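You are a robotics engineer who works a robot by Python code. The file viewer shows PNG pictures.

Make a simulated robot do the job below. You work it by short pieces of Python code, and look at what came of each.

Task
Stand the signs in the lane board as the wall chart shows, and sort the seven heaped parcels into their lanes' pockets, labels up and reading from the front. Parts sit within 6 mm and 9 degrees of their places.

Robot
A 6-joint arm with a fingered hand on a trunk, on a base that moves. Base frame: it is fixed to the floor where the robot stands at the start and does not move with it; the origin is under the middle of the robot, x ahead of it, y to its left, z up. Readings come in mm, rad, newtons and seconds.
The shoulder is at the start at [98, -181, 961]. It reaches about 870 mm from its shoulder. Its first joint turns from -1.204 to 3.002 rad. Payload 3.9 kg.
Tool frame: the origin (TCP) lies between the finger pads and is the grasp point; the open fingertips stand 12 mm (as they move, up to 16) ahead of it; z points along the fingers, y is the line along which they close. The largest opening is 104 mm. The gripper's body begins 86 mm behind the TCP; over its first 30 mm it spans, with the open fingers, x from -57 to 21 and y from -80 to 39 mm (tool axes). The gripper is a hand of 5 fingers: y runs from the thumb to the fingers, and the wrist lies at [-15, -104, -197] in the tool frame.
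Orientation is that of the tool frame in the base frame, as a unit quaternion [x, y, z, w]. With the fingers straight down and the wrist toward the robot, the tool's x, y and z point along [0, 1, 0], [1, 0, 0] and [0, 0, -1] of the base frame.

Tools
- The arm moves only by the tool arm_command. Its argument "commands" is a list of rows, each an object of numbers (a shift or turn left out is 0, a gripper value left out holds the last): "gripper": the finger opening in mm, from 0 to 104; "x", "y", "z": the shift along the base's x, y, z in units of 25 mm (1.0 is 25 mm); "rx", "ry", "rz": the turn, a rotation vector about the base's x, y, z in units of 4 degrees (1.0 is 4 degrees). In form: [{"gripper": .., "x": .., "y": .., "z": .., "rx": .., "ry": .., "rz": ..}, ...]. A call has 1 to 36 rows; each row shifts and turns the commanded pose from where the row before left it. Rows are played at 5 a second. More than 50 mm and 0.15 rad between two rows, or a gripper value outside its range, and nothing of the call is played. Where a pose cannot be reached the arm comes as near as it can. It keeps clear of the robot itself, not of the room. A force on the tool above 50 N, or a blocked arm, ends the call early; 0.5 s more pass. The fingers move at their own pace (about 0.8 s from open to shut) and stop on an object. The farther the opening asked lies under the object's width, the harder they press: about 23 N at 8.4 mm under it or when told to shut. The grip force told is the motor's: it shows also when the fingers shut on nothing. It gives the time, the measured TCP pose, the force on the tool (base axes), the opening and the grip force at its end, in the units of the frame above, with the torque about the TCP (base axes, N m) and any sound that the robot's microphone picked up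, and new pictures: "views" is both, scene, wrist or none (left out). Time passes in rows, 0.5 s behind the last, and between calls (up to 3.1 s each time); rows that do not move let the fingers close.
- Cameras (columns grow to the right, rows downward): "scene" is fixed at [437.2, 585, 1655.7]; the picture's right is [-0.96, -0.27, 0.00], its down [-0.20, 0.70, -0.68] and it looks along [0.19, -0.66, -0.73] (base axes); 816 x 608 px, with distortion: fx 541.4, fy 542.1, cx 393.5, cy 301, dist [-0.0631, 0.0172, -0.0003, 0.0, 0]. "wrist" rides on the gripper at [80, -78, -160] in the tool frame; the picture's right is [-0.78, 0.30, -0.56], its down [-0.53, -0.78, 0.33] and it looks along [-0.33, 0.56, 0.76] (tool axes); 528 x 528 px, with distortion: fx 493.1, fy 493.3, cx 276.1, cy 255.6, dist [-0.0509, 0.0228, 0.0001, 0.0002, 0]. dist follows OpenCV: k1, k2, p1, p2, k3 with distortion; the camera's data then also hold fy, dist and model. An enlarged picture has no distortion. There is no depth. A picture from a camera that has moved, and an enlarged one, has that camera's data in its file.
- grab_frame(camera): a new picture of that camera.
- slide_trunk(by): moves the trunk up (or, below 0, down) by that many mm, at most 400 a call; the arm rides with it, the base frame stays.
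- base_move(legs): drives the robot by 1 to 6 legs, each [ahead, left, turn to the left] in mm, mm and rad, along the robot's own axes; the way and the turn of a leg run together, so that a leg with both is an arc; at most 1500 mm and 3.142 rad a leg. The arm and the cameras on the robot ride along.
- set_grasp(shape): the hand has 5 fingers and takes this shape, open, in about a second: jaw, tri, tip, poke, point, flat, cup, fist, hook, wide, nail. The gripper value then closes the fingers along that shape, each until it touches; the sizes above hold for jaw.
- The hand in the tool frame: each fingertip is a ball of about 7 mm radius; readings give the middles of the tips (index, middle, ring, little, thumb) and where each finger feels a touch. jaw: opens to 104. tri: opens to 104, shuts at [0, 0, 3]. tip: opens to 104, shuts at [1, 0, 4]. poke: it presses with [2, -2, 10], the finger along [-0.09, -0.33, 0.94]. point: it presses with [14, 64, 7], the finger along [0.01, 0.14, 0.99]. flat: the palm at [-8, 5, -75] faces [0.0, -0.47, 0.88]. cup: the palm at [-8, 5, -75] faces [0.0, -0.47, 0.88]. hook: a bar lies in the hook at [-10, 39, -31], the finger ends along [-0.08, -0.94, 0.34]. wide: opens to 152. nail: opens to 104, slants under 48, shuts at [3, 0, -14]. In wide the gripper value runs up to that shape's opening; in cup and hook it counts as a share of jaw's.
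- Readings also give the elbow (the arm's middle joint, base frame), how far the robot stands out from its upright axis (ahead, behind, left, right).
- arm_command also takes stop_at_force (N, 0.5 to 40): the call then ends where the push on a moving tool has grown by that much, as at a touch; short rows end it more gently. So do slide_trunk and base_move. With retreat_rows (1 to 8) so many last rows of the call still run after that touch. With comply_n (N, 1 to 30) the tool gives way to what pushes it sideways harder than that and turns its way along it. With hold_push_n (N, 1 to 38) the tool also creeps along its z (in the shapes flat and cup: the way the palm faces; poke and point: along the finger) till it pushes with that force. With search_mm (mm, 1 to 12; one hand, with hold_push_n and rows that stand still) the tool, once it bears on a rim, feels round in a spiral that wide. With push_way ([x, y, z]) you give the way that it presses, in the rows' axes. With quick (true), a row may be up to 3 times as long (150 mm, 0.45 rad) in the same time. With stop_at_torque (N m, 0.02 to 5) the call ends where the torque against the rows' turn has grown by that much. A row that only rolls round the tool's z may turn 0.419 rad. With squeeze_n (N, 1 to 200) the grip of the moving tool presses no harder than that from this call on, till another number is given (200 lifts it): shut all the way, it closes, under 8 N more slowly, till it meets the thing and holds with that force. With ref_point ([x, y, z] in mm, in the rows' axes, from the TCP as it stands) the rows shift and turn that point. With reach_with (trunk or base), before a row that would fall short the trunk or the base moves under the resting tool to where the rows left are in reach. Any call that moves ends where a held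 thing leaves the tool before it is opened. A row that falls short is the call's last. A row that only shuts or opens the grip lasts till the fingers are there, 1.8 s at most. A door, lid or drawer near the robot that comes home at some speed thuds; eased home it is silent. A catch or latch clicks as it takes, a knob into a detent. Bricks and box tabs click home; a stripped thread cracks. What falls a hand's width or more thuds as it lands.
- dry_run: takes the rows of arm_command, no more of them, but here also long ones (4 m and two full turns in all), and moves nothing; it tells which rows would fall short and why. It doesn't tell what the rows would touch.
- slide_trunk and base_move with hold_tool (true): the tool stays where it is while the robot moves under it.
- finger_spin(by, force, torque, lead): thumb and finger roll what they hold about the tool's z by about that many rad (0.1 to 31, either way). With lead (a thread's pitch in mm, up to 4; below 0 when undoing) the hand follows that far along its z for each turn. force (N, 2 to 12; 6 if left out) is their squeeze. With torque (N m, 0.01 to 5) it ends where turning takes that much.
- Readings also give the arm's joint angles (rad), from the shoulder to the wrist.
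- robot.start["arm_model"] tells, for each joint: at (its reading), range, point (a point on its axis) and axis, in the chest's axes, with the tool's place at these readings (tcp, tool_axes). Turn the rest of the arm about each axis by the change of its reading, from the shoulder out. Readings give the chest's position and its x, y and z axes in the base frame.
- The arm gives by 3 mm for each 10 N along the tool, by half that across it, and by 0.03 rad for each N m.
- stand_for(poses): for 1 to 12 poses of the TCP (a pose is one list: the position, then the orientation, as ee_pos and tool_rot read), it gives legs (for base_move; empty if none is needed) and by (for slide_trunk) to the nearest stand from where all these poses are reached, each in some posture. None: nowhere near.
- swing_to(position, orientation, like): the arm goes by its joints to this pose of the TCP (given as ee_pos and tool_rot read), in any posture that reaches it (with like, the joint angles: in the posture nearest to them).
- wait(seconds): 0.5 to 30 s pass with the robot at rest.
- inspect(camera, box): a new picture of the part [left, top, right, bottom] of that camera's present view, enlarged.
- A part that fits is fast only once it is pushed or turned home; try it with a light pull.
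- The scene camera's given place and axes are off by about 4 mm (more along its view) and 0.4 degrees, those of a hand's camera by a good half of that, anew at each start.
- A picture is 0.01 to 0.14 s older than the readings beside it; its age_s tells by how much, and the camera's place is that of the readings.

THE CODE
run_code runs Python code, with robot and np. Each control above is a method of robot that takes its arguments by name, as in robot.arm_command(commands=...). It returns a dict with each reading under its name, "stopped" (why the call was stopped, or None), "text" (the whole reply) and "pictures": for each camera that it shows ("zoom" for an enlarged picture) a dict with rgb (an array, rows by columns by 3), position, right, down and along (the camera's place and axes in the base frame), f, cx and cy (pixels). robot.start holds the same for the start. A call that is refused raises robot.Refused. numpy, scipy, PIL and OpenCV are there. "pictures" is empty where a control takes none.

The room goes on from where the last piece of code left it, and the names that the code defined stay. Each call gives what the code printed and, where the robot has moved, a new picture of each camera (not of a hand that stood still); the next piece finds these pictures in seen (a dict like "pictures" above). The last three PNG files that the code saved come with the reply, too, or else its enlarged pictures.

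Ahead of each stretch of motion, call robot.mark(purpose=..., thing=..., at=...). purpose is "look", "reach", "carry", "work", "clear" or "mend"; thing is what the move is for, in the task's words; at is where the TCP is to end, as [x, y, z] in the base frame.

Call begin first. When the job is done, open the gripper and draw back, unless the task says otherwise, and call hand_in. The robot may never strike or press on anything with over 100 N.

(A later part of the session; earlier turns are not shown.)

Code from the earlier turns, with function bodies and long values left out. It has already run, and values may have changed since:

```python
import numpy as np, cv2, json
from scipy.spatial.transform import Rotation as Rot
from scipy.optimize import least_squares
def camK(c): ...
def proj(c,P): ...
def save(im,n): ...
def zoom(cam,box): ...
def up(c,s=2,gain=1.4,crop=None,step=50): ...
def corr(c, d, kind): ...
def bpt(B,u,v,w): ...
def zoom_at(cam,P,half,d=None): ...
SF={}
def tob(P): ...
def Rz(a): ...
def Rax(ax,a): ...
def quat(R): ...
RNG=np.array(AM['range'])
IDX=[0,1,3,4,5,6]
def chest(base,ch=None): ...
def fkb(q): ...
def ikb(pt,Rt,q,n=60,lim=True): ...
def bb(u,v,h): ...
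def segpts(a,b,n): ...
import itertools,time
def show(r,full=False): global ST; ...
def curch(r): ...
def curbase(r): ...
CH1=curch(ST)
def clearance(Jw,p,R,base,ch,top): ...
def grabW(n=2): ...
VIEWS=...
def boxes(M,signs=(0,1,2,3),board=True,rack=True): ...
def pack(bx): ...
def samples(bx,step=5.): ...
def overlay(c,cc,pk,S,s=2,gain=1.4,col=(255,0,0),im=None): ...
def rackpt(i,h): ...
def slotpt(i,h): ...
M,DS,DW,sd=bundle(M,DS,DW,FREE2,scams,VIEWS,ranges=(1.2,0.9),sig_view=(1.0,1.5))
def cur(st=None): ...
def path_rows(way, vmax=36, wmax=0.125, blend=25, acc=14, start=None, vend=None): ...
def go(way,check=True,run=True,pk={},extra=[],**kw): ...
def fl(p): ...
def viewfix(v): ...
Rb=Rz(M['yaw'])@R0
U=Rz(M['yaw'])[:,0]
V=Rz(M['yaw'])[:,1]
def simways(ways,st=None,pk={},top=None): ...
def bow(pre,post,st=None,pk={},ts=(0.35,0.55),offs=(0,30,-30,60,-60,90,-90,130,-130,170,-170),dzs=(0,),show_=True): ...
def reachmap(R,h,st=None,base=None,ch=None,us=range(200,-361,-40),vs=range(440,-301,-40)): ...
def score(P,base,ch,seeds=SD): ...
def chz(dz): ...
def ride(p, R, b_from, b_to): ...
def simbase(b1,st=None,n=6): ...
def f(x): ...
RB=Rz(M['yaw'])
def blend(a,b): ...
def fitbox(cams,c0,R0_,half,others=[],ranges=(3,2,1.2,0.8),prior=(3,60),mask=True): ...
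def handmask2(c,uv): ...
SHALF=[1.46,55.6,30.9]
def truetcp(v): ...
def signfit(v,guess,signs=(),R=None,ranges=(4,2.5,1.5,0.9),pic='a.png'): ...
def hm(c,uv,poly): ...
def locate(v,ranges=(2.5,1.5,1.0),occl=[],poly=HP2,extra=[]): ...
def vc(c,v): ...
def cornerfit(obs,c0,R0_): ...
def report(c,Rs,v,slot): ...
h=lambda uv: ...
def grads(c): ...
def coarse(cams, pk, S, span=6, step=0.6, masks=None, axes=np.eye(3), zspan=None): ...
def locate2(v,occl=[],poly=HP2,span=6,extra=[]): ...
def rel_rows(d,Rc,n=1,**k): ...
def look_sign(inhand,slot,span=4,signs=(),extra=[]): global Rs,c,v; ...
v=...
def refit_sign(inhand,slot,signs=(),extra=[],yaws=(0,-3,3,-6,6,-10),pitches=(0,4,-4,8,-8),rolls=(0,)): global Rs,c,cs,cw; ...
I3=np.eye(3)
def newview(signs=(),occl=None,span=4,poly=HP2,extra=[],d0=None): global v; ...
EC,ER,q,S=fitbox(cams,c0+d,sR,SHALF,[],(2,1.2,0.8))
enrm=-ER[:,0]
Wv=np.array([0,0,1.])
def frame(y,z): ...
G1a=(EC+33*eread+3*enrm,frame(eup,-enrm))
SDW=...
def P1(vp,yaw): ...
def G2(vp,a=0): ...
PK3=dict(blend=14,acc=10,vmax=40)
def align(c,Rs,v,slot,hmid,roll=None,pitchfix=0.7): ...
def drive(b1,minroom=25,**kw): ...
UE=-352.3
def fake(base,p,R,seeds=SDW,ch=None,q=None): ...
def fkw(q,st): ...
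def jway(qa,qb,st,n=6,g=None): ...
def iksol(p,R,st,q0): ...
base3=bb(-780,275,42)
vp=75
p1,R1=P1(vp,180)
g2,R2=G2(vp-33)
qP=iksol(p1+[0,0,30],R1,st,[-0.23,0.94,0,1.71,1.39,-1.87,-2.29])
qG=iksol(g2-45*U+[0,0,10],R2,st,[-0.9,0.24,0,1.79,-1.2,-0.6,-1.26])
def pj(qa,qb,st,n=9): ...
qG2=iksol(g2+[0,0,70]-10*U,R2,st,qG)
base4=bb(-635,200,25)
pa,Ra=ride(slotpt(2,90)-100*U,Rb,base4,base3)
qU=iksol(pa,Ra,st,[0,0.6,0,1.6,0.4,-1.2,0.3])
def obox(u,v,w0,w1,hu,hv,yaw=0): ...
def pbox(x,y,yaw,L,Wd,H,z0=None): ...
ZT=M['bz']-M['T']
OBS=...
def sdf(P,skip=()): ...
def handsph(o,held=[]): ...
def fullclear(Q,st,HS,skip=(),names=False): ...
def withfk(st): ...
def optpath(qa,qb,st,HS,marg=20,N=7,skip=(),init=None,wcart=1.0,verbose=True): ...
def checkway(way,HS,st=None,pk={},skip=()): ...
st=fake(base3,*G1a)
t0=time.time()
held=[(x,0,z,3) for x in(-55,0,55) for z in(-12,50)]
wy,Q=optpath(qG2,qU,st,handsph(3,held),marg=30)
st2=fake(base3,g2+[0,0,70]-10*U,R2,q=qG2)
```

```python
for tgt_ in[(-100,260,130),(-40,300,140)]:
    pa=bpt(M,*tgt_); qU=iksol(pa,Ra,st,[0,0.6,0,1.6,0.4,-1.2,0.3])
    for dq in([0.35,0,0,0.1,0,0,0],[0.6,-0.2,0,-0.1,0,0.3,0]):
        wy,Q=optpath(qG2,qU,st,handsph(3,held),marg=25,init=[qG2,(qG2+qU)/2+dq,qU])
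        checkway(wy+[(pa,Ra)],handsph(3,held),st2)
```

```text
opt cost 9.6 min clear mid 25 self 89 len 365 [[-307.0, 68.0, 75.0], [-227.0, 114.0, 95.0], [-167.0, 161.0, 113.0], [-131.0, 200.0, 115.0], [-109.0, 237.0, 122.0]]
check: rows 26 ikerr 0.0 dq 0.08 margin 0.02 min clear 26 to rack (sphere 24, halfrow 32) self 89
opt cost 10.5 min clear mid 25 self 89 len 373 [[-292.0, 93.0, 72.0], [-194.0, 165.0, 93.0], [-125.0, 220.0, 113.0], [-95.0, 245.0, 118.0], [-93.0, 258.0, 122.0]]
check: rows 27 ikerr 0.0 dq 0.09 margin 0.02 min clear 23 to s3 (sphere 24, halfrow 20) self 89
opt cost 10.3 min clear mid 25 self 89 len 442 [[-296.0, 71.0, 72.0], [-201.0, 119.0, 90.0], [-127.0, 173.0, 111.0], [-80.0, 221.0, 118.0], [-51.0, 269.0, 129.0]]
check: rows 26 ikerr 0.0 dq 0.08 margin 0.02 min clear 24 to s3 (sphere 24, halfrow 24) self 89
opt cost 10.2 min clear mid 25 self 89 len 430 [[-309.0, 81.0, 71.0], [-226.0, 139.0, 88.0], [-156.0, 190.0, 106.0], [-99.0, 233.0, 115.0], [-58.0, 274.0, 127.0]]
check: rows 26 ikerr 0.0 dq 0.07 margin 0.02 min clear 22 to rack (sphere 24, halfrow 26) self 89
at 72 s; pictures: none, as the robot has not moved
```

```python
pre=(G1a[0]+85*enrm,G1a[1]); pa,Ra=ride(*pre,base3,curbase(ST)); print(tob(pa))
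p0,R_=cur(); way=[(p0+[0,0,52],R_,18),(p0+[0,0,66]+35*V-8*U,R_,76),(pa,Ra,76)]
checkway(way,handsph(76),pk=PK3,skip=('sign3',))
robot.mark(purpose='mend',thing='EXCLUDED sign',at=fl(G1a[0]))
r=go(way,pk=PK3)
r=drive(base3); BASE=3; print(r['fingertips'])
```

```text
[ 91.9 -68.5 109.8]
check: rows 13 ikerr 0.0 dq 0.15 margin 0.87 min clear 12 to board (sphere 2, halfrow 0) self 152
sim: n 13 err 0.0 margin 0.88 self 151 room 65 dq 0.14 q [ 0.41  0.63  0.    1.36  0.85 -0.98 -0.85]
t 75.0 stop None | p [756.5, -511.2, 921.0] F [0.1, 0.1, 0.2] w 75.9 ff 0.0 q [ 0.41  0.63  0.    1.37  0.85 -0.99 -0.84]
    joints allow a turn about the tool's z of: [3.142, -1.047]
drive: room 143 column 90
t 77.4 stop None | p [683.3, -120.7, 919.9] F [0.1, 0.4, 0.1] w 75.9 ff 0.0 q [ 0.41  0.63  0.    1.38  0.85 -0.99 -0.84]
base at [-780.5  274. ] 42.1
[[8.0, 44.9, 4.4], [-8.7, 44.5, 4.4], [-25.3, -7.0, -54.8], [-36.5, -7.5, -62.5], [-1.0, -45.7, 3.0]]
at 77 s; pictures: scene, wrist
```

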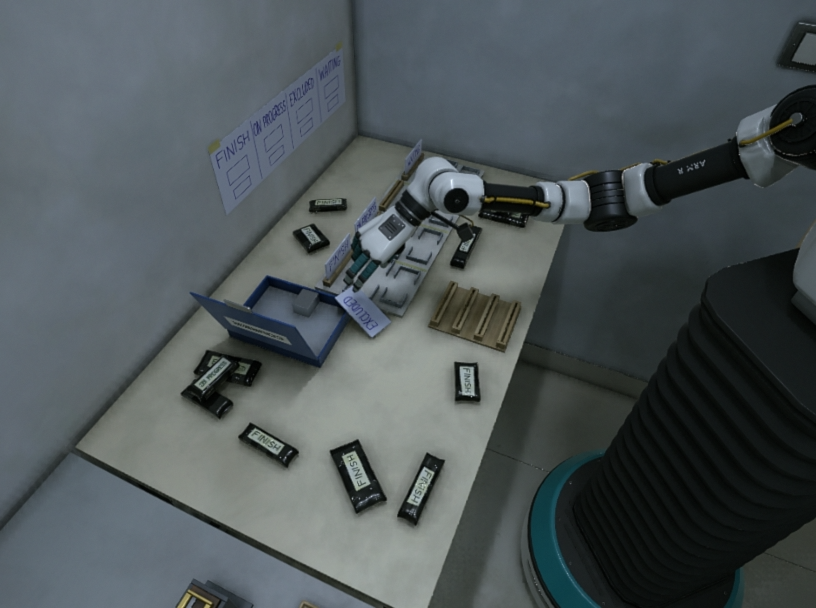

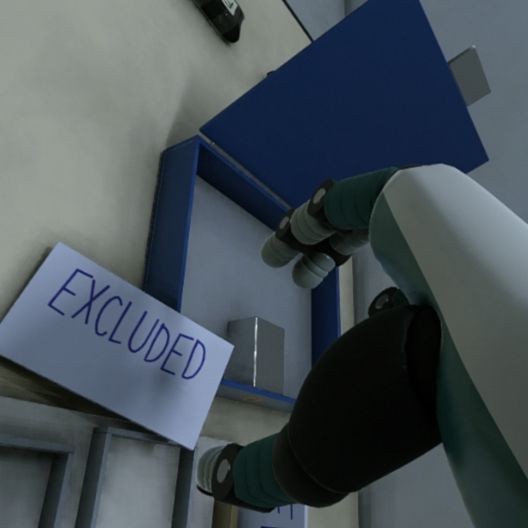

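```python
HP3=np.array([[255,245],[290,200],[330,175],[400,160],[450,158],[528,215],[528,528],[330,528],[240,515],[190,490],[195,440],[275,425],[300,350],[340,315],[290,295]],np.float32)
newview(occl=None,span=7,poly=HP3,d0=np.array([-3,-1,1.5,0,0,0]),extra=[(EC,np.array(SHALF),ER,'sign')]); print(viewfix(v))
cs=zoom('scene',[295,240,431,341]); cams=[(cs,corr(cs,DS,0),0),(v['cams'][2],vc(v['cams'][2],v),0),(v['cams'][0],vc(v['cams'][0],v),0)]
EC,ER,q,S=fitbox(cams,EC,ER,SHALF,[],(2,1.2,0.8)); print(tob(EC),q); print(np.array2string((RB.T@ER).T,precision=3))
for n,l in[('D top',(0,-55.5,31)),('D bot',(0,-55.5,-31)),('E bot',(0,55.5,-31)),('E top',(0,55.5,31))]: print(n,tob(EC+ER@np.array(l)))
def drawtips(im,cc,v,s,r_=7):
    p,Rt=truetcp(v)
    for t in v['st']['fingertips']:
        P=p+Rt@np.array(t); u,w=proj(cc,P); dist=np.linalg.norm(P-camK(cc)[3]); cv2.circle(im,(int((u+.5)*s),int((w+.5)*s)),int(r_*cc['f']/((P-camK(cc)[3])@camK(cc)[2][2])*s),(255,255,0),1,cv2.LINE_AA)
    return im
pk=pack([(EC,np.array(SHALF),ER,'')]); bx=boxes(M,())
a=drawtips(overlay(cs,cams[0][1],pk,S,2),cams[0][1],v,2); save(a,'a.png')
cw=zoom('wrist',[0,170,358,528]); b=overlay(cw,vc(cw,v),pk,S,2); b=overlay(cw,vc(cw,v),pack(bx+[(EC,np.array(SHALF),ER,'')]),samples(bx,3.),2,col=(0,255,0),im=b); save(drawtips(b,vc(cw,v),v,2),'b.png')
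```

```text
coarse [-0.  -2.1 -0.7] 0.97 261 view [-3.  -2.5  0.2 -2.2 -1.7  1.6] 293 0.13
[ 3.   2.5 -0.2]
[-30.6 320.1  16.8] (322, 0.14)
[[ 0.392  0.02  -0.92 ]
 [-0.881  0.296 -0.369]
 [ 0.265  0.955  0.134]]
D top [ 26.5 333.2  41.4]
D bot [ 10.  274.   33.1]
E bot [-87.7 306.9  -7.9]
E top [-71.3 366.1   0.4]
at 77 s; pictures: a.png, b.png
```

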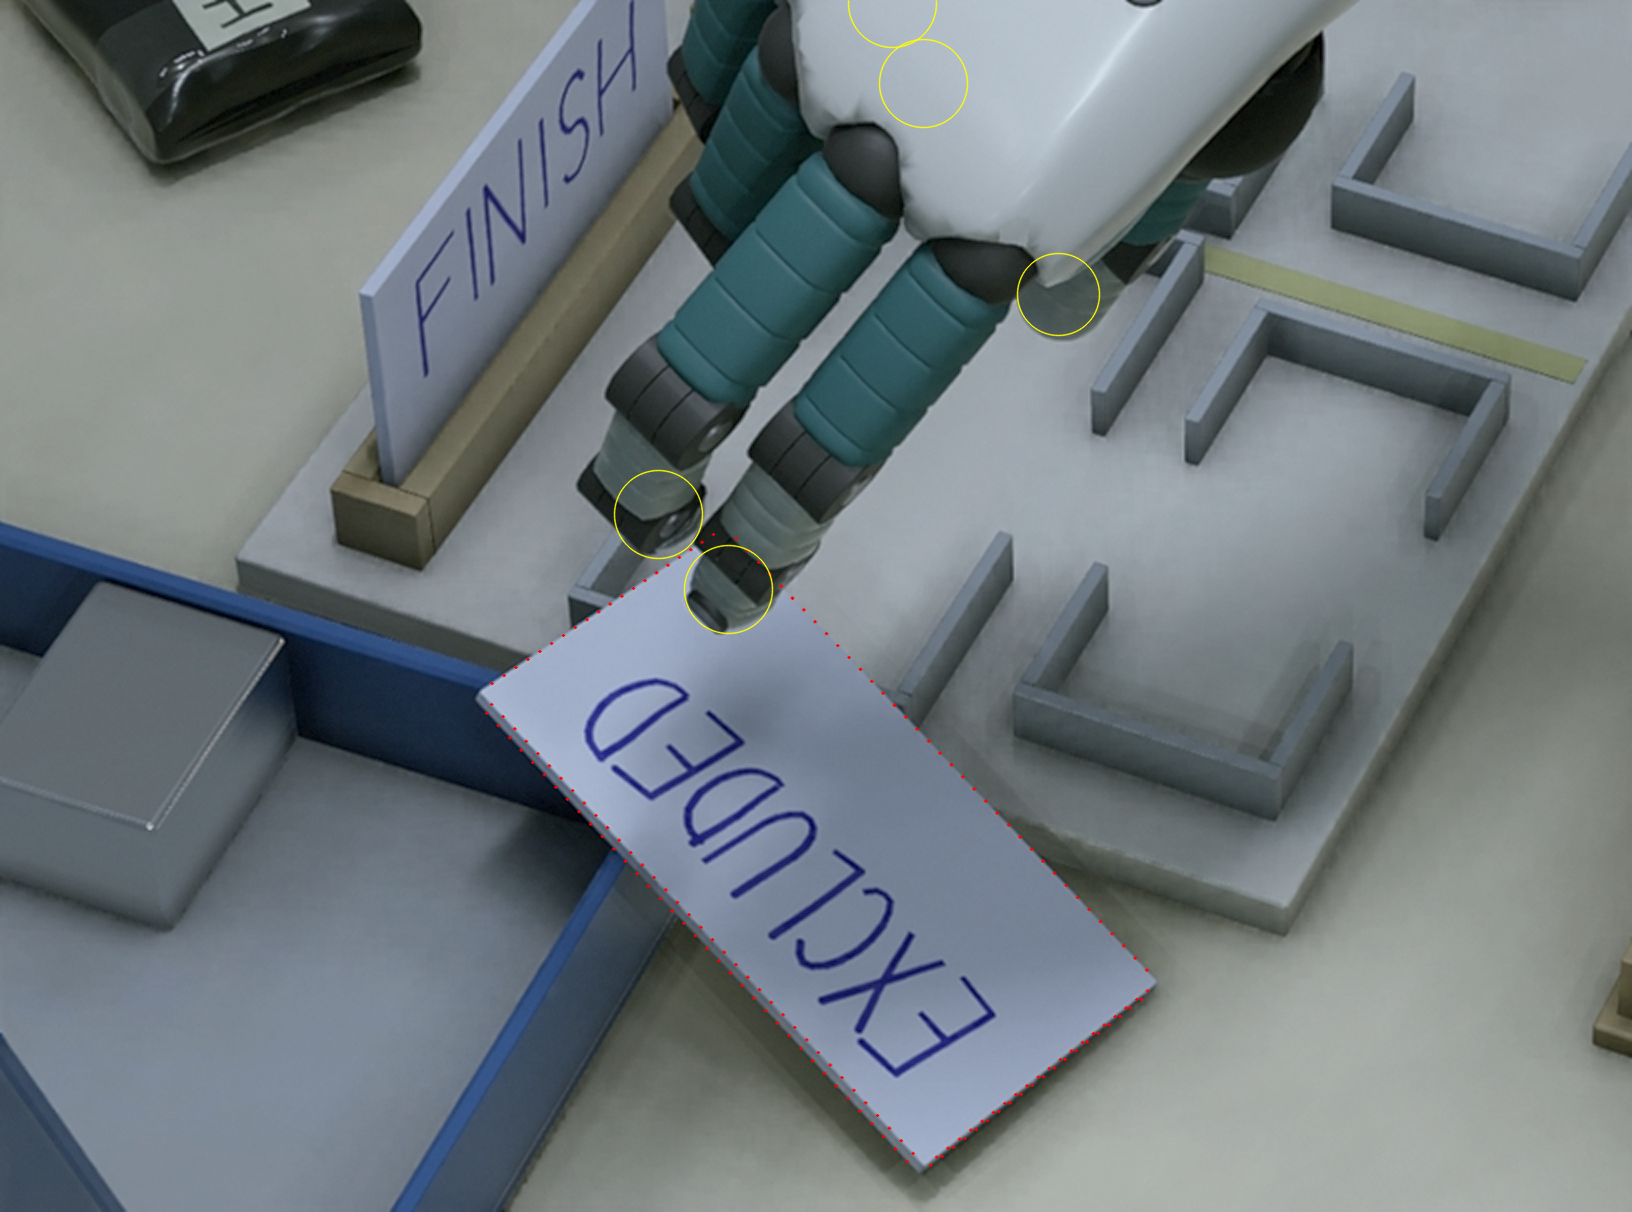

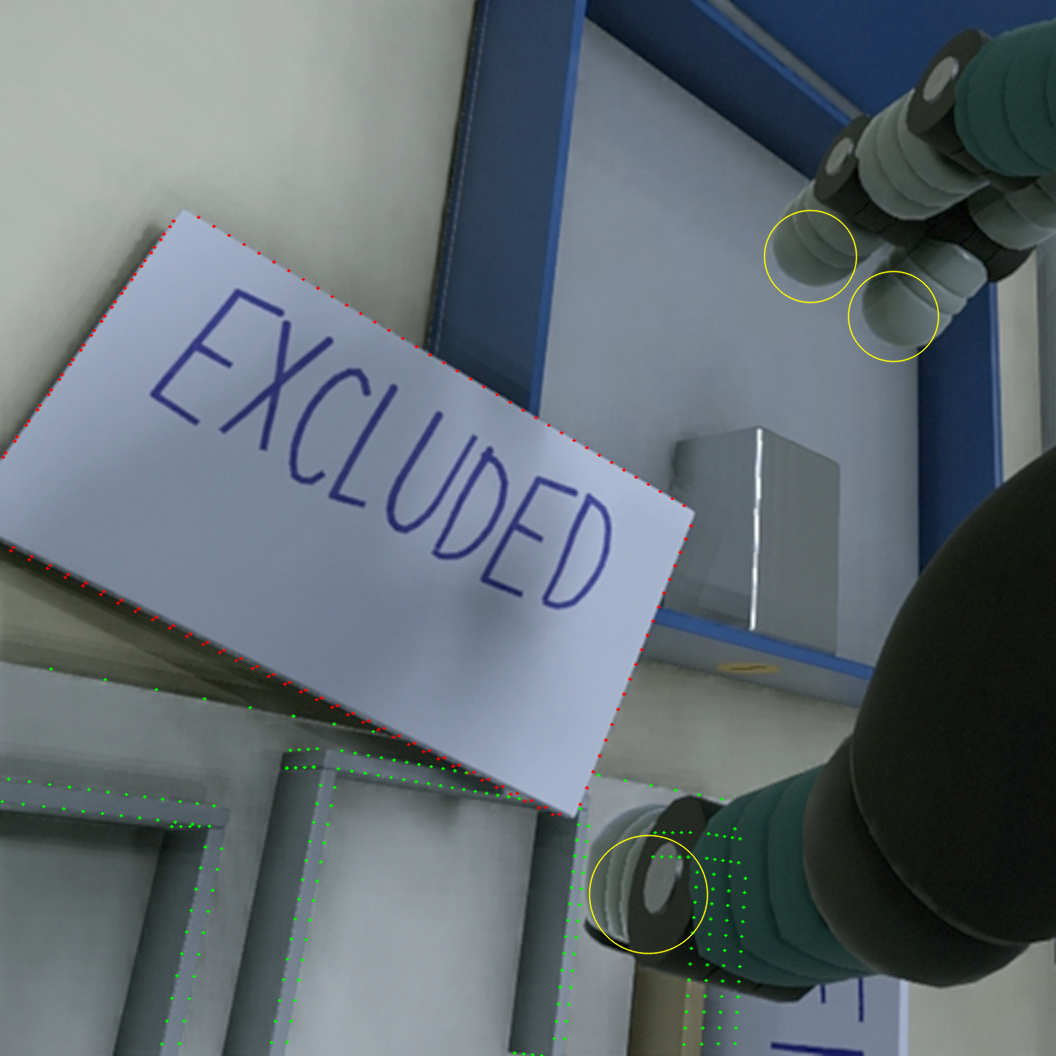

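```python
eread=-ER[:,1]; eup=ER[:,2]; enrm=-ER[:,0]
G1=(EC+32*eread+2.0*enrm+0.5*eup,frame(eup,-enrm)); fx=viewfix(v)
r=go([(G1[0]+fx+30*enrm,G1[1],74),(G1[0]+fx,G1[1],74)],pk=dict(blend=8,acc=8,vmax=22,vend=5))
newview(span=3,poly=HP3,extra=[(EC,np.array(SHALF),ER,'sign')]); p,Rt=truetcp(v); print('err in tool',Rt.T@(G1[0]-p), r['fingertips'])
cs=zoom('scene',[295,240,431,341]); a=drawtips(up(cs,1,1.5,step=0),corr(cs,DS,0),v,1); save(a,'a.png')
```

```text
sim: n 7 err 0.0 margin 0.76 self 142 room 69 dq 0.11 q [ 0.66  0.52  0.    0.8   0.95 -0.81 -1.26]
t 79.1 stop None | p [720.8, -118.2, 842.4] F [-0.3, -0.6, -0.4] w 75.1 ff 0.0 q [ 0.63  0.52  0.    0.86  0.94 -0.82 -1.22]
    joints allow a turn about the tool's z of: [2.269, -0.175]
coarse [-0.3  0.3  0.9] 0.86 226 view [-3.3 -1.9  1.1 -1.6  0.2  1.3] 227 0.12
err in tool [ 0.7 -1.5  1.8] [[9.0, 44.6, 3.8], [-9.0, 44.0, 4.6], [-25.3, -7.0, -54.8], [-36.5, -7.5, -62.5], [-1.0, -45.7, 3.0]]
at 79 s; pictures: scene, wrist, a.png
```

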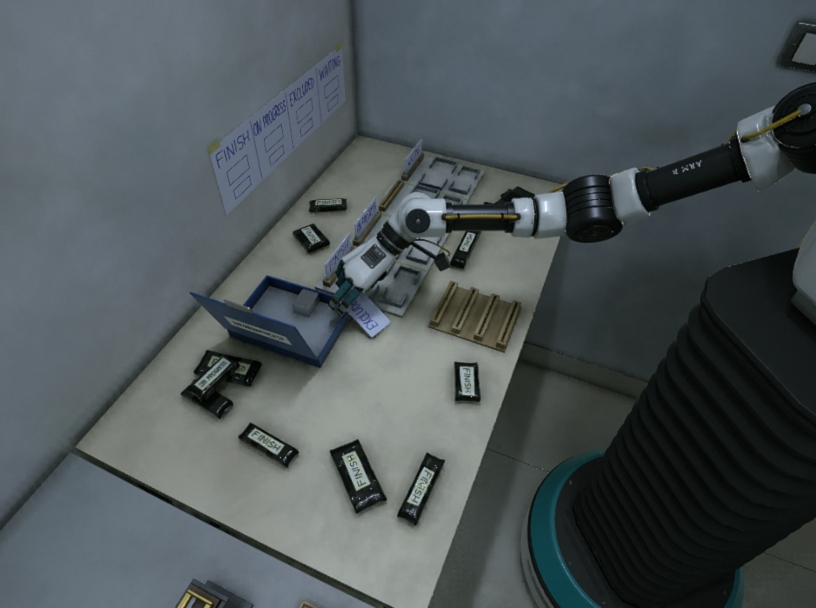

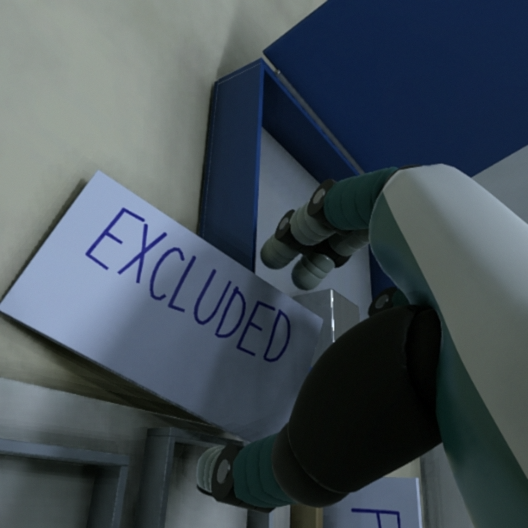

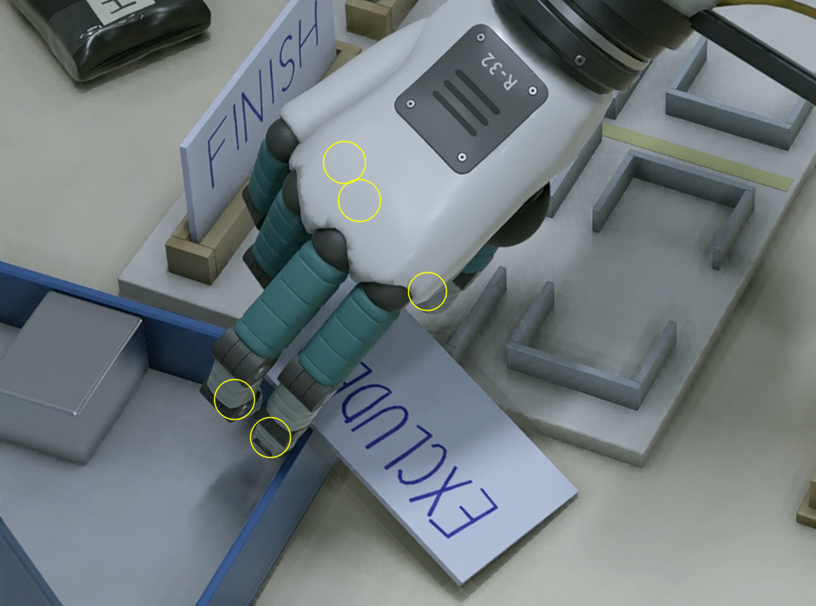

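```python
r=show(robot.arm_command(commands=rel_rows(G1[0]-p,I3,1)+[dict(gripper=0),dict(gripper=0)],squeeze_n=5)); print(r['fingertips'])
newview(span=3,poly=HP3,extra=[(EC,np.array(SHALF),ER,'sign')]); p,Rt=truetcp(v)
def fit_flat(c0,R0_,pic='a.png',poly=HP3):
    cs=zoom_at('scene',c0,68); cw=zoom('wrist',[0,130,380,510]); cams=[(cs,corr(cs,DS,0),0),(cw,vc(cw,v),0)]; p,Rt=truetcp(v); best=[]
    for a in(0,3,-3,6,-6):
      for b_ in (0,4,-4):
        Rd=Rax(Rt[:,2],a)@Rax(Rt[:,1],b_); R_=Rd@R0_; c_=p+Rd@(c0-p); S=samples([(c_,np.array(SHALF),R_,'sign')],3.)
        d,amb,N=coarse([(x,y) for x,y,_ in cams],pack([(c_,np.array(SHALF),R_,'sign')]),S,3,0.6,[None,poly])
        c1,R1_,q,S=fitbox(cams,c_+d,R_,SHALF,[],(1.5,1.0,0.7)); best.append((q[0]/(q[1]+0.15),c1,R1_,q))
    best.sort(key=lambda b:-b[0]); _,c1,R1_,q=best[0]; pk=pack([(c1,np.array(SHALF),R1_,'')])
    save(np.hstack([overlay(cs,cams[0][1],pk,S,1)[:528],overlay(cw,cams[1][1],pk,S,1)]),pic)
    print(q,'uvw',tob(c1),'in tool',Rt.T@(c1-p),'normal in tool',np.array2string(Rt.T@R1_[:,0],precision=3),'up in tool',np.array2string(Rt.T@R1_[:,2],precision=3)); return c1,R1_
c1,R1s=fit_flat(EC,ER)
```

```text
t 81.0 stop None | p [720.2, -119.1, 841.6] F [1.7, 0.6, 1.7] w 59.2 ff 5.3 q [ 0.63  0.53  0.    0.84  0.94 -0.81 -1.23]
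    mean force: [0.98, 0.11, 1.15]
    touch: [[10.5, 31.4, 5.5], [-9.3, 28.6, 3.5], -, -, [0.0, -32.8, 2.6]]
    joints allow a turn about the tool's z of: [2.269, -0.175]
[[7.7, 35.7, 3.9], [-8.8, 35.1, 3.8], [-24.9, -7.5, -62.0], [-36.1, -7.7, -66.2], [0.4, -39.2, 3.3]]
coarse [ 1.2 -0.9  1.2] 0.88 222 view [-2.5 -2.8  2.5  0.6 -0.1  1.4] 207 0.16
(259, 0.16) uvw [-32.7 319.9  16.8] in tool [35.7 -1.2  3.5] normal in tool [-0.008 -0.008  1.   ] up in tool [-0.006  1.     0.008]
at 81 s; pictures: scene, wrist, a.png
```

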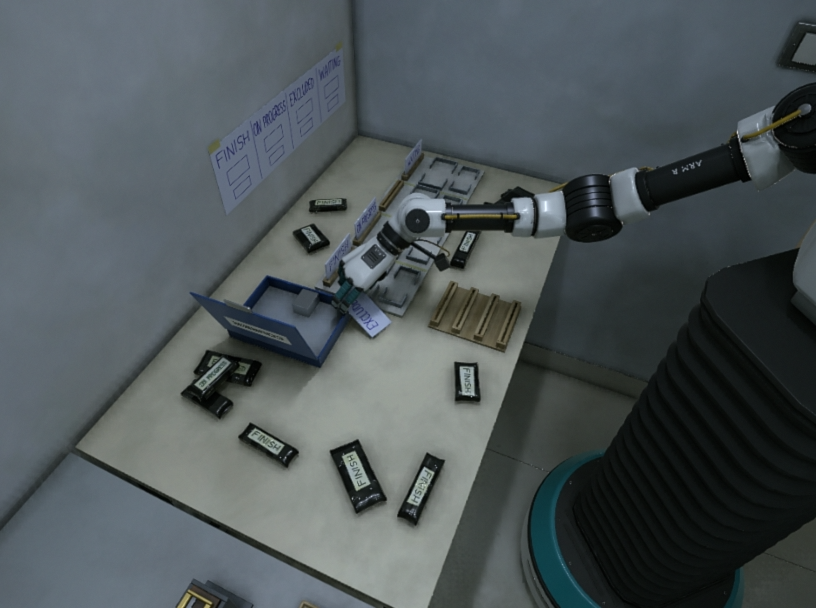

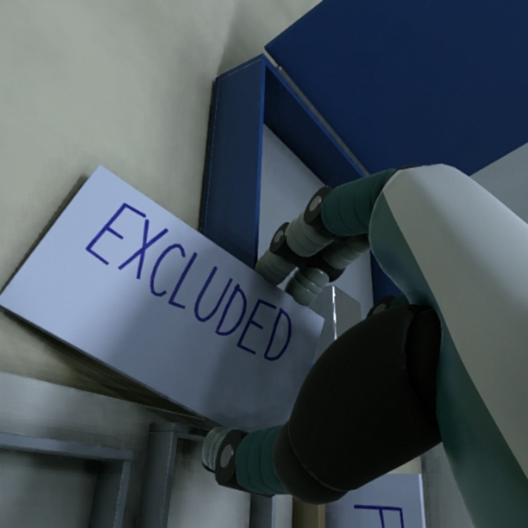

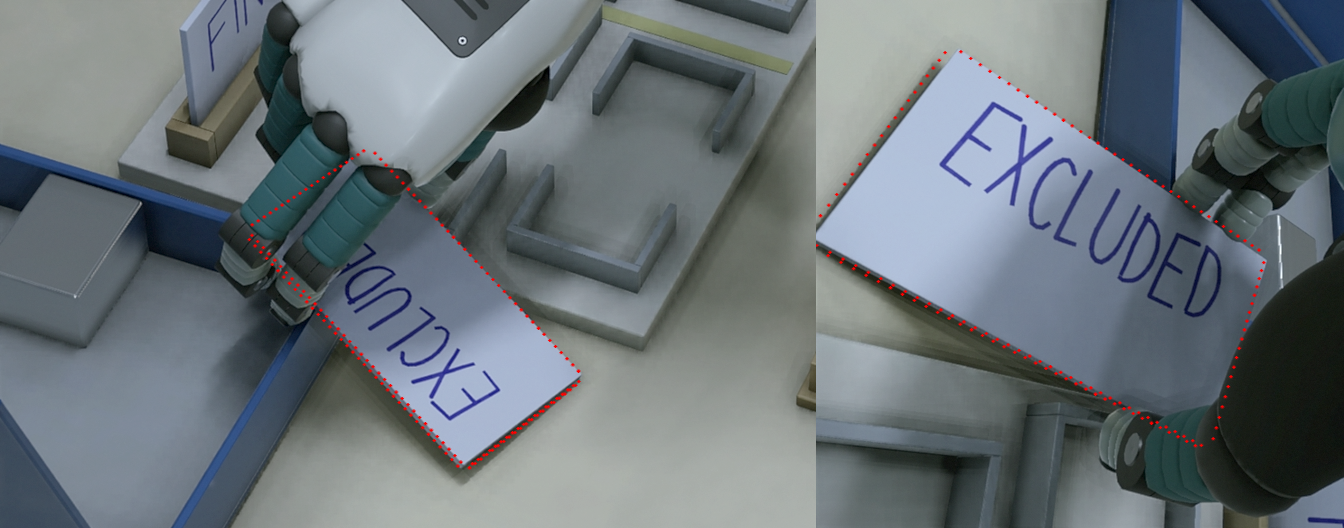

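```python
IHf=(Rt.T@(c1-p),Rt.T@R1s)
r=show(robot.arm_command(commands=rel_rows(15*enrm,I3,3))); print(r['fingertips'])
v=dict(cams=grabW(),st={k:a for k,a in ST.items() if k!='pictures'},base=BASE,signs=(),d=VIEWS[-1]['d'].copy()); p,Rt=truetcp(v)
newview(span=3,poly=HP3,occl=(IHf[0],IHf[1],[3,57,32])); p,Rt=truetcp(v)
c1,R1s=fit_flat(p+Rt@IHf[0],Rt@IHf[1])
```

```text
t 82.2 stop None | p [713.3, -118.1, 853.5] F [-0.2, 1.3, 0.0] w 58.8 ff 5.2 q [ 0.57  0.54  0.    0.97  0.91 -0.85 -1.15]
    touch: [[8.2, 28.8, 4.0], [-9.3, 29.5, 3.3], -, -, [-0.1, -32.5, 3.2]]
    joints allow a turn about the tool's z of: [2.269, -0.349]
[[8.1, 33.4, 3.4], [-9.5, 33.7, 4.5], [-26.0, -6.6, -63.9], [-37.3, -6.0, -69.9], [0.4, -39.2, 3.3]]
coarse [-1.5  0.   0.6] 0.98 104 view [-3.4 -2.7  2.6 -0.  -0.2 -0.2] 110 0.13
(266, 0.14) uvw [-37.7 319.1  28.1] in tool [33.1 -1.2  5.1] normal in tool [-0.034 -0.009  0.999] up in tool [-0.009  1.     0.008]
at 82 s; pictures: scene, wrist, a.png
```

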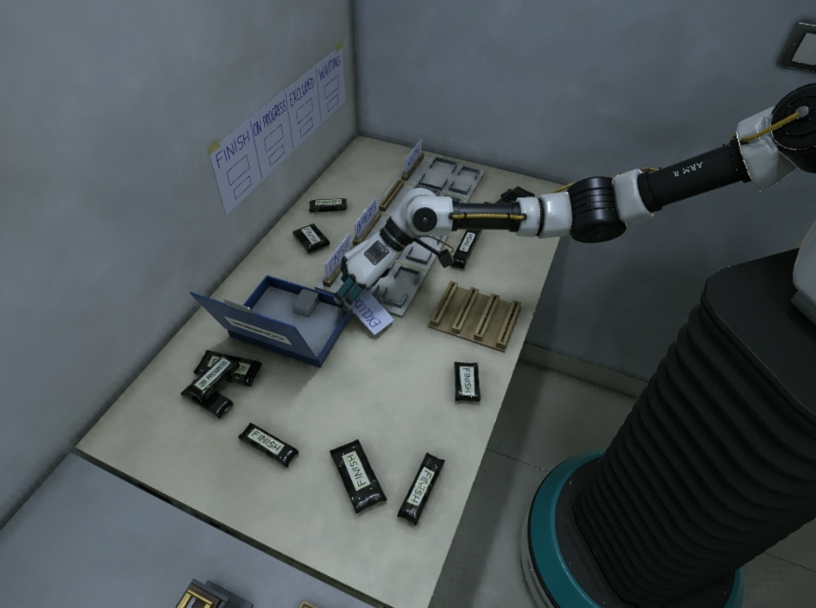

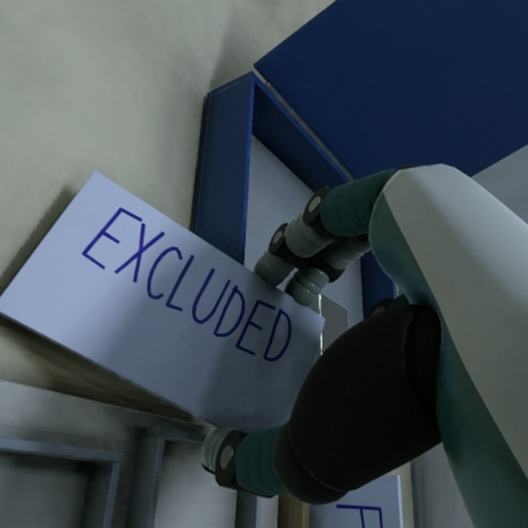

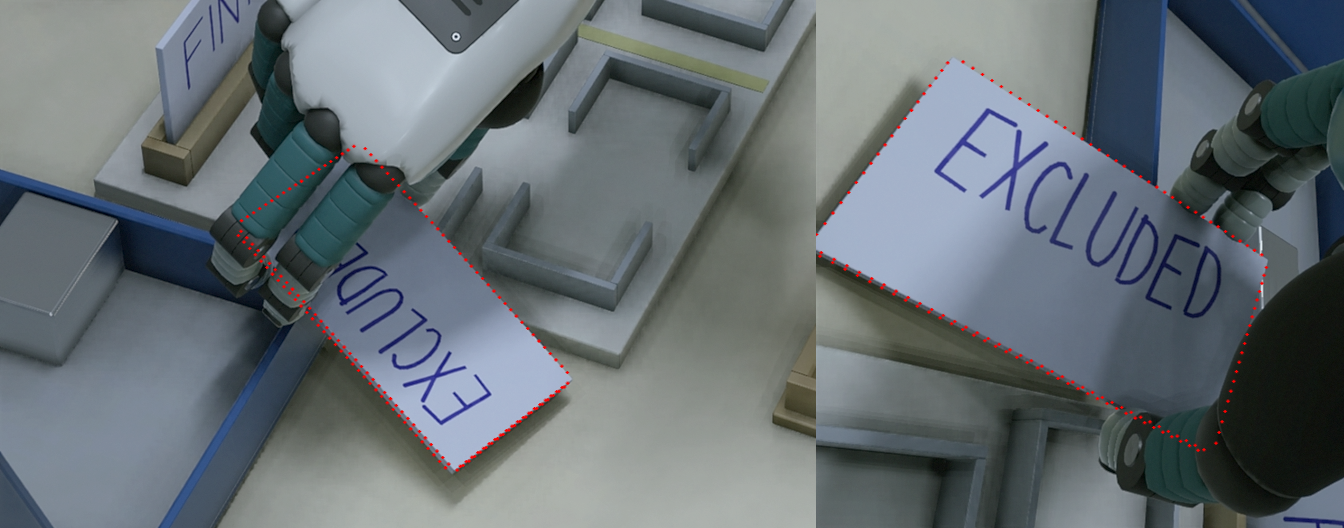

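```python
IHf=(Rt.T@(c1-p),Rt.T@R1s); fx=viewfix(v)
Rflat=np.c_[-Wv,-V,-U]
def hand_for(cS,RS,IH): Rh=RS@IH[1].T; return cS-Rh@IH[0],Rh
ph,Rh=hand_for(bpt(M,UE+9.5+14,42,-M['T']+22),Rflat,IHf); ph=ph+[1.5,1.5,-1.5]; print(tob(ph))
p0,R_=cur(); Rlev=frame(R_[:,1],-Wv); Rm=Rot.from_rotvec(0.25*Rot.from_matrix(Rh@Rlev.T).as_rotvec()).as_matrix()@Rlev
heldf=[tuple(IHf[0]+IHf[1]@[0,a,b])+(2,) for a in(-55,0,55) for b in(-31,31)]
way=[(p0+[0,0,18]-8*U,R_),(bpt(M,-85,265,55),Rm),(bpt(M,-285,105,42),Rh),(ph+[0,0,12],Rh),(ph,Rh)]
PK4=dict(blend=16,acc=8,vmax=32,wmax=0.12)
checkway(way,handsph(60,heldf),pk=PK4); checkway(way,handsph(60,heldf),pk=PK4,skip=('table','box'))
r=go(way,pk=PK4); print(r['fingertips'])
v=dict(cams=grabW(),st={k:a for k,a in ST.items() if k!='pictures'},base=BASE,signs=(),d=np.array([-1.5,-1.5,1.5,0,0,0]))
```

```text
[-329.    77.    16.6]
check: rows 22 ikerr 21.8 dq 0.17 margin 0.00 min clear 5 to table (sphere 23, halfrow 0) self 142
check: rows 22 ikerr 21.8 dq 0.17 margin 0.00 min clear 8 to board (sphere 21, halfrow 0) self 142
sim: n 22 err 23.4 margin 0.00 self 142 room 64 dq 0.18 q [-0.22  0.98  0.    1.71  1.43 -1.88 -2.26]
NOT RUN: would fall short: row 16, 18 (row 16: joint 5 at its end (1 is at the shoulder); short by 9.0 mm and 0.07 rad; another posture of the arm reaches the last pose; with reach_with the robot looks for a place from which the rows are in reach)
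Traceback (most recent call last):
  File "code73", line 11, in <module>
    r=go(way,pk=PK4); print(r['fingertips'])
                            ~^^^^^^^^^^^^^^
TypeError: 'NoneType' object is not subscriptable
at 82 s; pictures: scene, wrist
```

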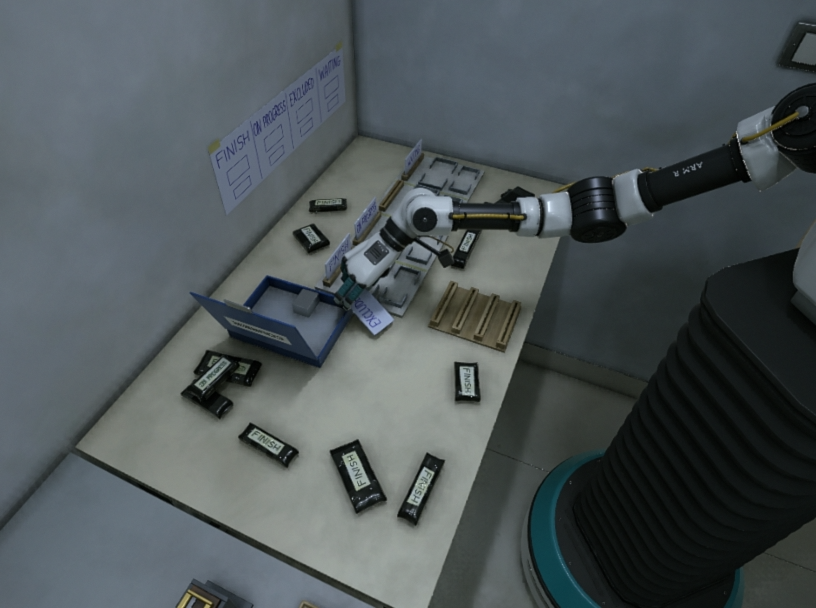

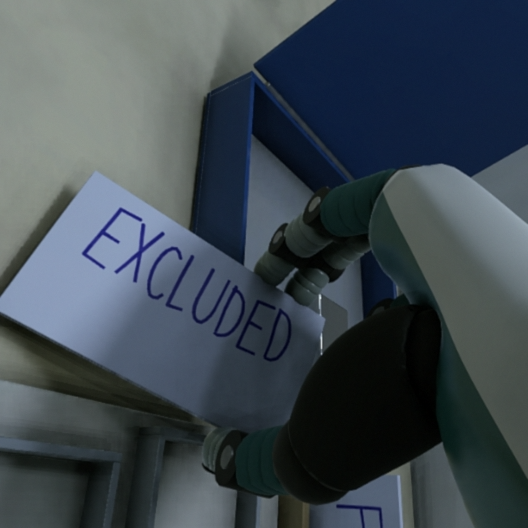

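```python
def plan(pre,post,HS,qseed=None,marg=22,skip=(),g=None,st=None,bump=[0.25,0,0,0.05,0,0,0],N=7,pk={}):
    st=withfk(st or ST); fe=st['fkerr']; q=np.array(st['joint angles'],float)
    for w in pre: q=iksol(np.array(w[0])-fe,w[1],st,q)
    if qseed is None:
        sc,qs=score([(np.array(post[0][0])-fe,post[0][1])],curbase(st),curch(st),np.r_[[q],SDW]); qseed=qs[0]
    qb=iksol(np.array(post[0][0])-fe,post[0][1],st,qseed)
    wy,Q=optpath(q,qb,st,HS,marg=marg,skip=skip,init=[q,(q+qb)/2+bump,qb],N=N)
    way=pre+[(a,b,g) for a,b in wy]+post; checkway(way,HS,st,pk,skip); return way
way=plan([(p0+[0,0,20]-8*U,R_)],[(ph+[0,0,10],Rh),(ph,Rh)],handsph(60,heldf),qseed=[-0.22,0.98,0,1.71,1.43,-1.88,-2.26],marg=24,pk=PK4)
go(way,pk=PK4,run=False)
```

```text
opt cost 3.0 min clear mid 24 self 142 len 423 [[-35.0, 322.0, 87.0], [-76.0, 278.0, 84.0], [-125.0, 228.0, 81.0], [-188.0, 175.0, 69.0], [-266.0, 119.0, 47.0]]
check: rows 21 ikerr 0.0 dq 0.09 margin 0.14 min clear 5 to table (sphere 23, halfrow 0) self 142
sim: n 21 err 0.0 margin 0.13 self 142 room 64 dq 0.09 q [-0.22  0.98  0.    1.71  1.43 -1.88 -2.26]
NOT RUN: every row is in reach
at 82 s; pictures: scene, wrist
```

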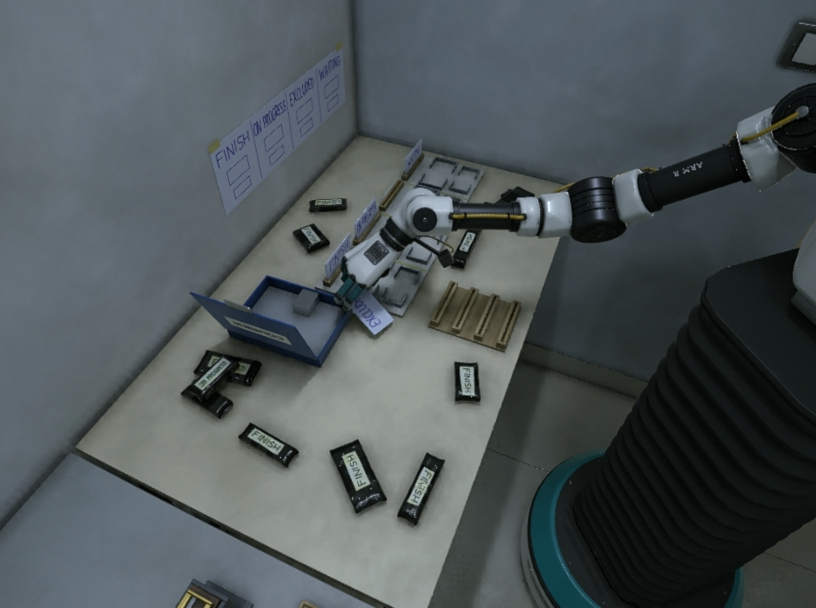

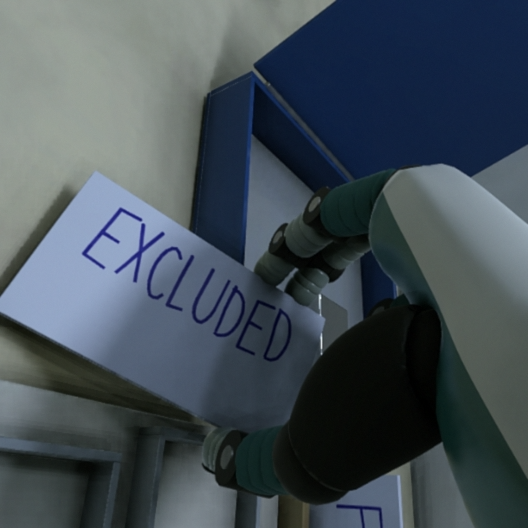

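```python
r=go(way,pk=PK4); print(r['fingertips'])
v=dict(cams=grabW(),st={k:a for k,a in ST.items() if k!='pictures'},base=BASE,signs=(),d=np.array([-1.5,-1.5,1.5,0,0,0])); p,Rt=truetcp(v)
c1,R1s=fit_flat(p+Rt@IHf[0],Rt@IHf[1]); print(np.array2string((RB.T@R1s).T,precision=3))
```

```text
sim: n 21 err 0.0 margin 0.13 self 142 room 64 dq 0.09 q [-0.22  0.98  0.    1.71  1.43 -1.88 -2.26]
t 87.4 stop None | p [360.9, -305.4, 827.2] F [0.4, 0.1, 0.5] w 58.7 ff 5.1 q [-0.22  0.99  0.    1.72  1.45 -1.87 -2.24]
    touch: [[7.9, 29.2, 3.8], [-9.5, 29.1, 4.3], -, -, [1.1, -32.2, 3.6]]
    joints allow a turn about the tool's z of: [0.873, -0.175]
[[8.0, 35.0, 3.8], [-9.7, 33.3, 4.6], [-25.2, -4.7, -64.0], [-37.3, -6.0, -69.9], [0.7, -39.6, 3.0]]
(252, 0.18) uvw [-329.1   44.4   12.6] in tool [31.3 -1.2  6. ] normal in tool [-0.064  0.021  0.998] up in tool [-0.021  1.    -0.023]
[[-0.034  0.038 -0.999]
 [-0.02  -0.999 -0.037]
 [-0.999  0.019  0.034]]
at 87 s; pictures: scene, wrist, a.png
```

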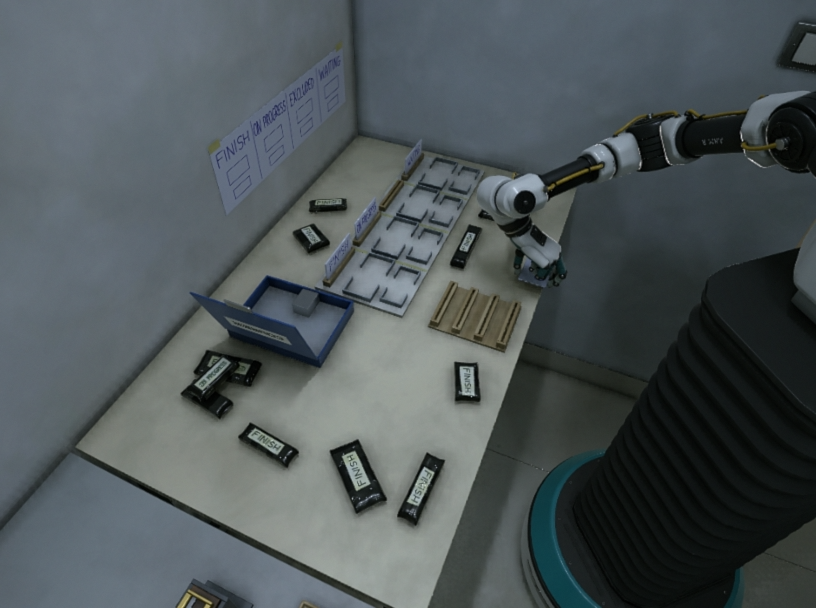

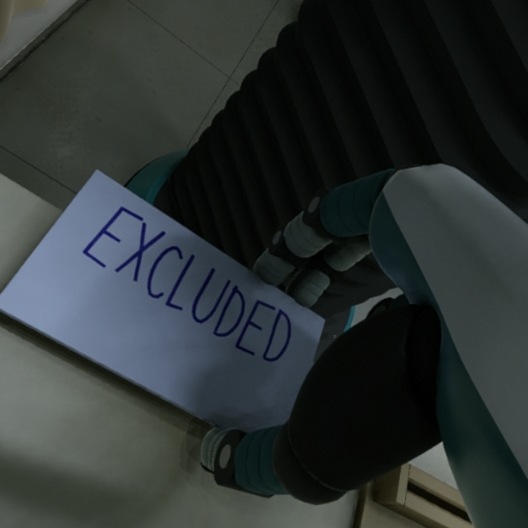

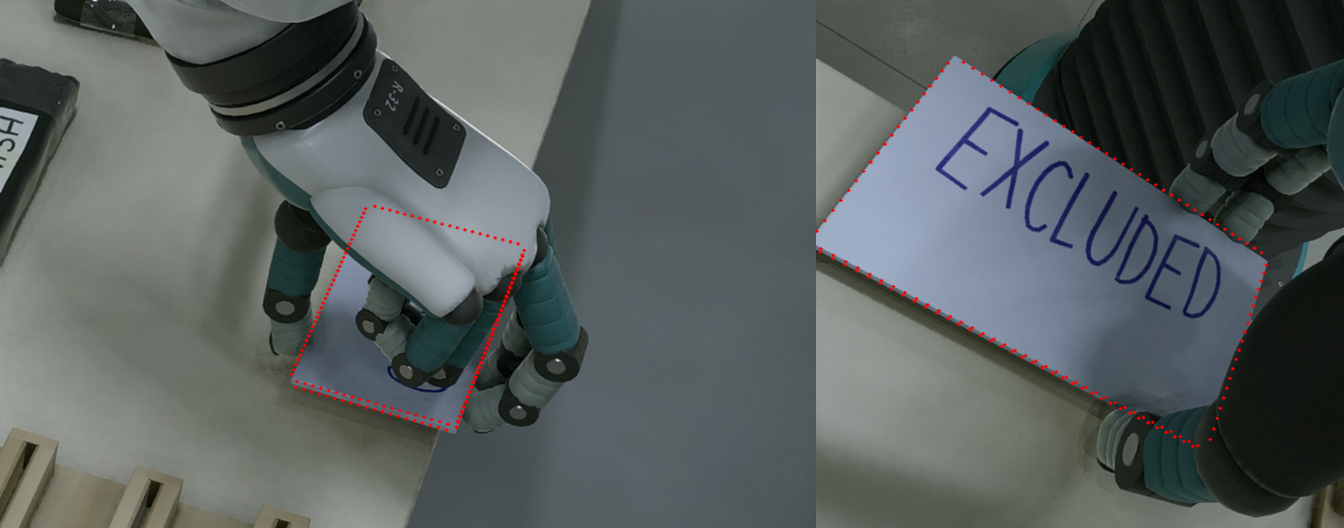

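```python
IHf=(Rt.T@(c1-p),Rt.T@R1s)
Rt_=Rax(V,-5)@Rflat; print(np.array2string((RB.T@Rt_).T,precision=3))
cT=bpt(M,UE+10.3,44,-M['T']+8.3-31*np.sin(np.radians(5)))
ph,Rh=hand_for(cT,Rt_,IHf); d=ph-p; Rc=Rh@Rt.T; print(RB.T@d)
rows=rel_rows(d+[0,0,4.5],Rc,4)+rel_rows([0,0,-4.5],I3,3)
print(robot.dry_run(commands=rows)['text'].split('\n')[0])
r=show(robot.arm_command(commands=rows,stop_at_force=2.2)); print(r['fingertips'])
v=dict(cams=grabW(),st={k:a for k,a in ST.items() if k!='pictures'},base=BASE,signs=(),d=np.array([-1.5,-1.5,1.5,0,0,0])); p,Rt=truetcp(v)
c1,R1s=fit_flat(p+Rt@IHf[0],Rt@IHf[1]); print(np.array2string((RB.T@R1s).T,precision=3))
cs=zoom_at('scene',c1,68); save(up(cs,2,1.5),'b.png')
```

```text
[[ 0.087  0.    -0.996]
 [ 0.    -1.    -0.   ]
 [-0.996 -0.    -0.087]]
[-14.   -0.2 -16.3]
every row is in reach
t 89.3 stop None | p [346.8, -305.5, 812.0] F [-0.6, -0.2, 0.9] w 58.6 ff 5.2 q [-0.35  0.99  0.    1.85  1.32 -1.74 -2.18]
    touch: [[8.7, 29.0, 3.2], [-8.8, 28.4, 3.6], -, -, [0.6, -33.5, 2.8]]
    joints allow a turn about the tool's z of: [0.698, -0.175]
[[7.8, 33.8, 3.9], [-9.1, 33.7, 4.1], [-25.2, -4.7, -64.0], [-37.3, -6.0, -69.9], [-0.2, -39.0, 2.9]]
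(225, 0.18) uvw [-342.    41.8   -4.2] in tool [31.4 -0.5  9.1] normal in tool [-0.082  0.035  0.996] up in tool [-0.02   0.999 -0.037]
[[ 0.078  0.015 -0.997]
 [ 0.006 -1.    -0.015]
 [-0.997 -0.005 -0.078]]
at 89 s; pictures: scene, wrist, a.png, b.png
```

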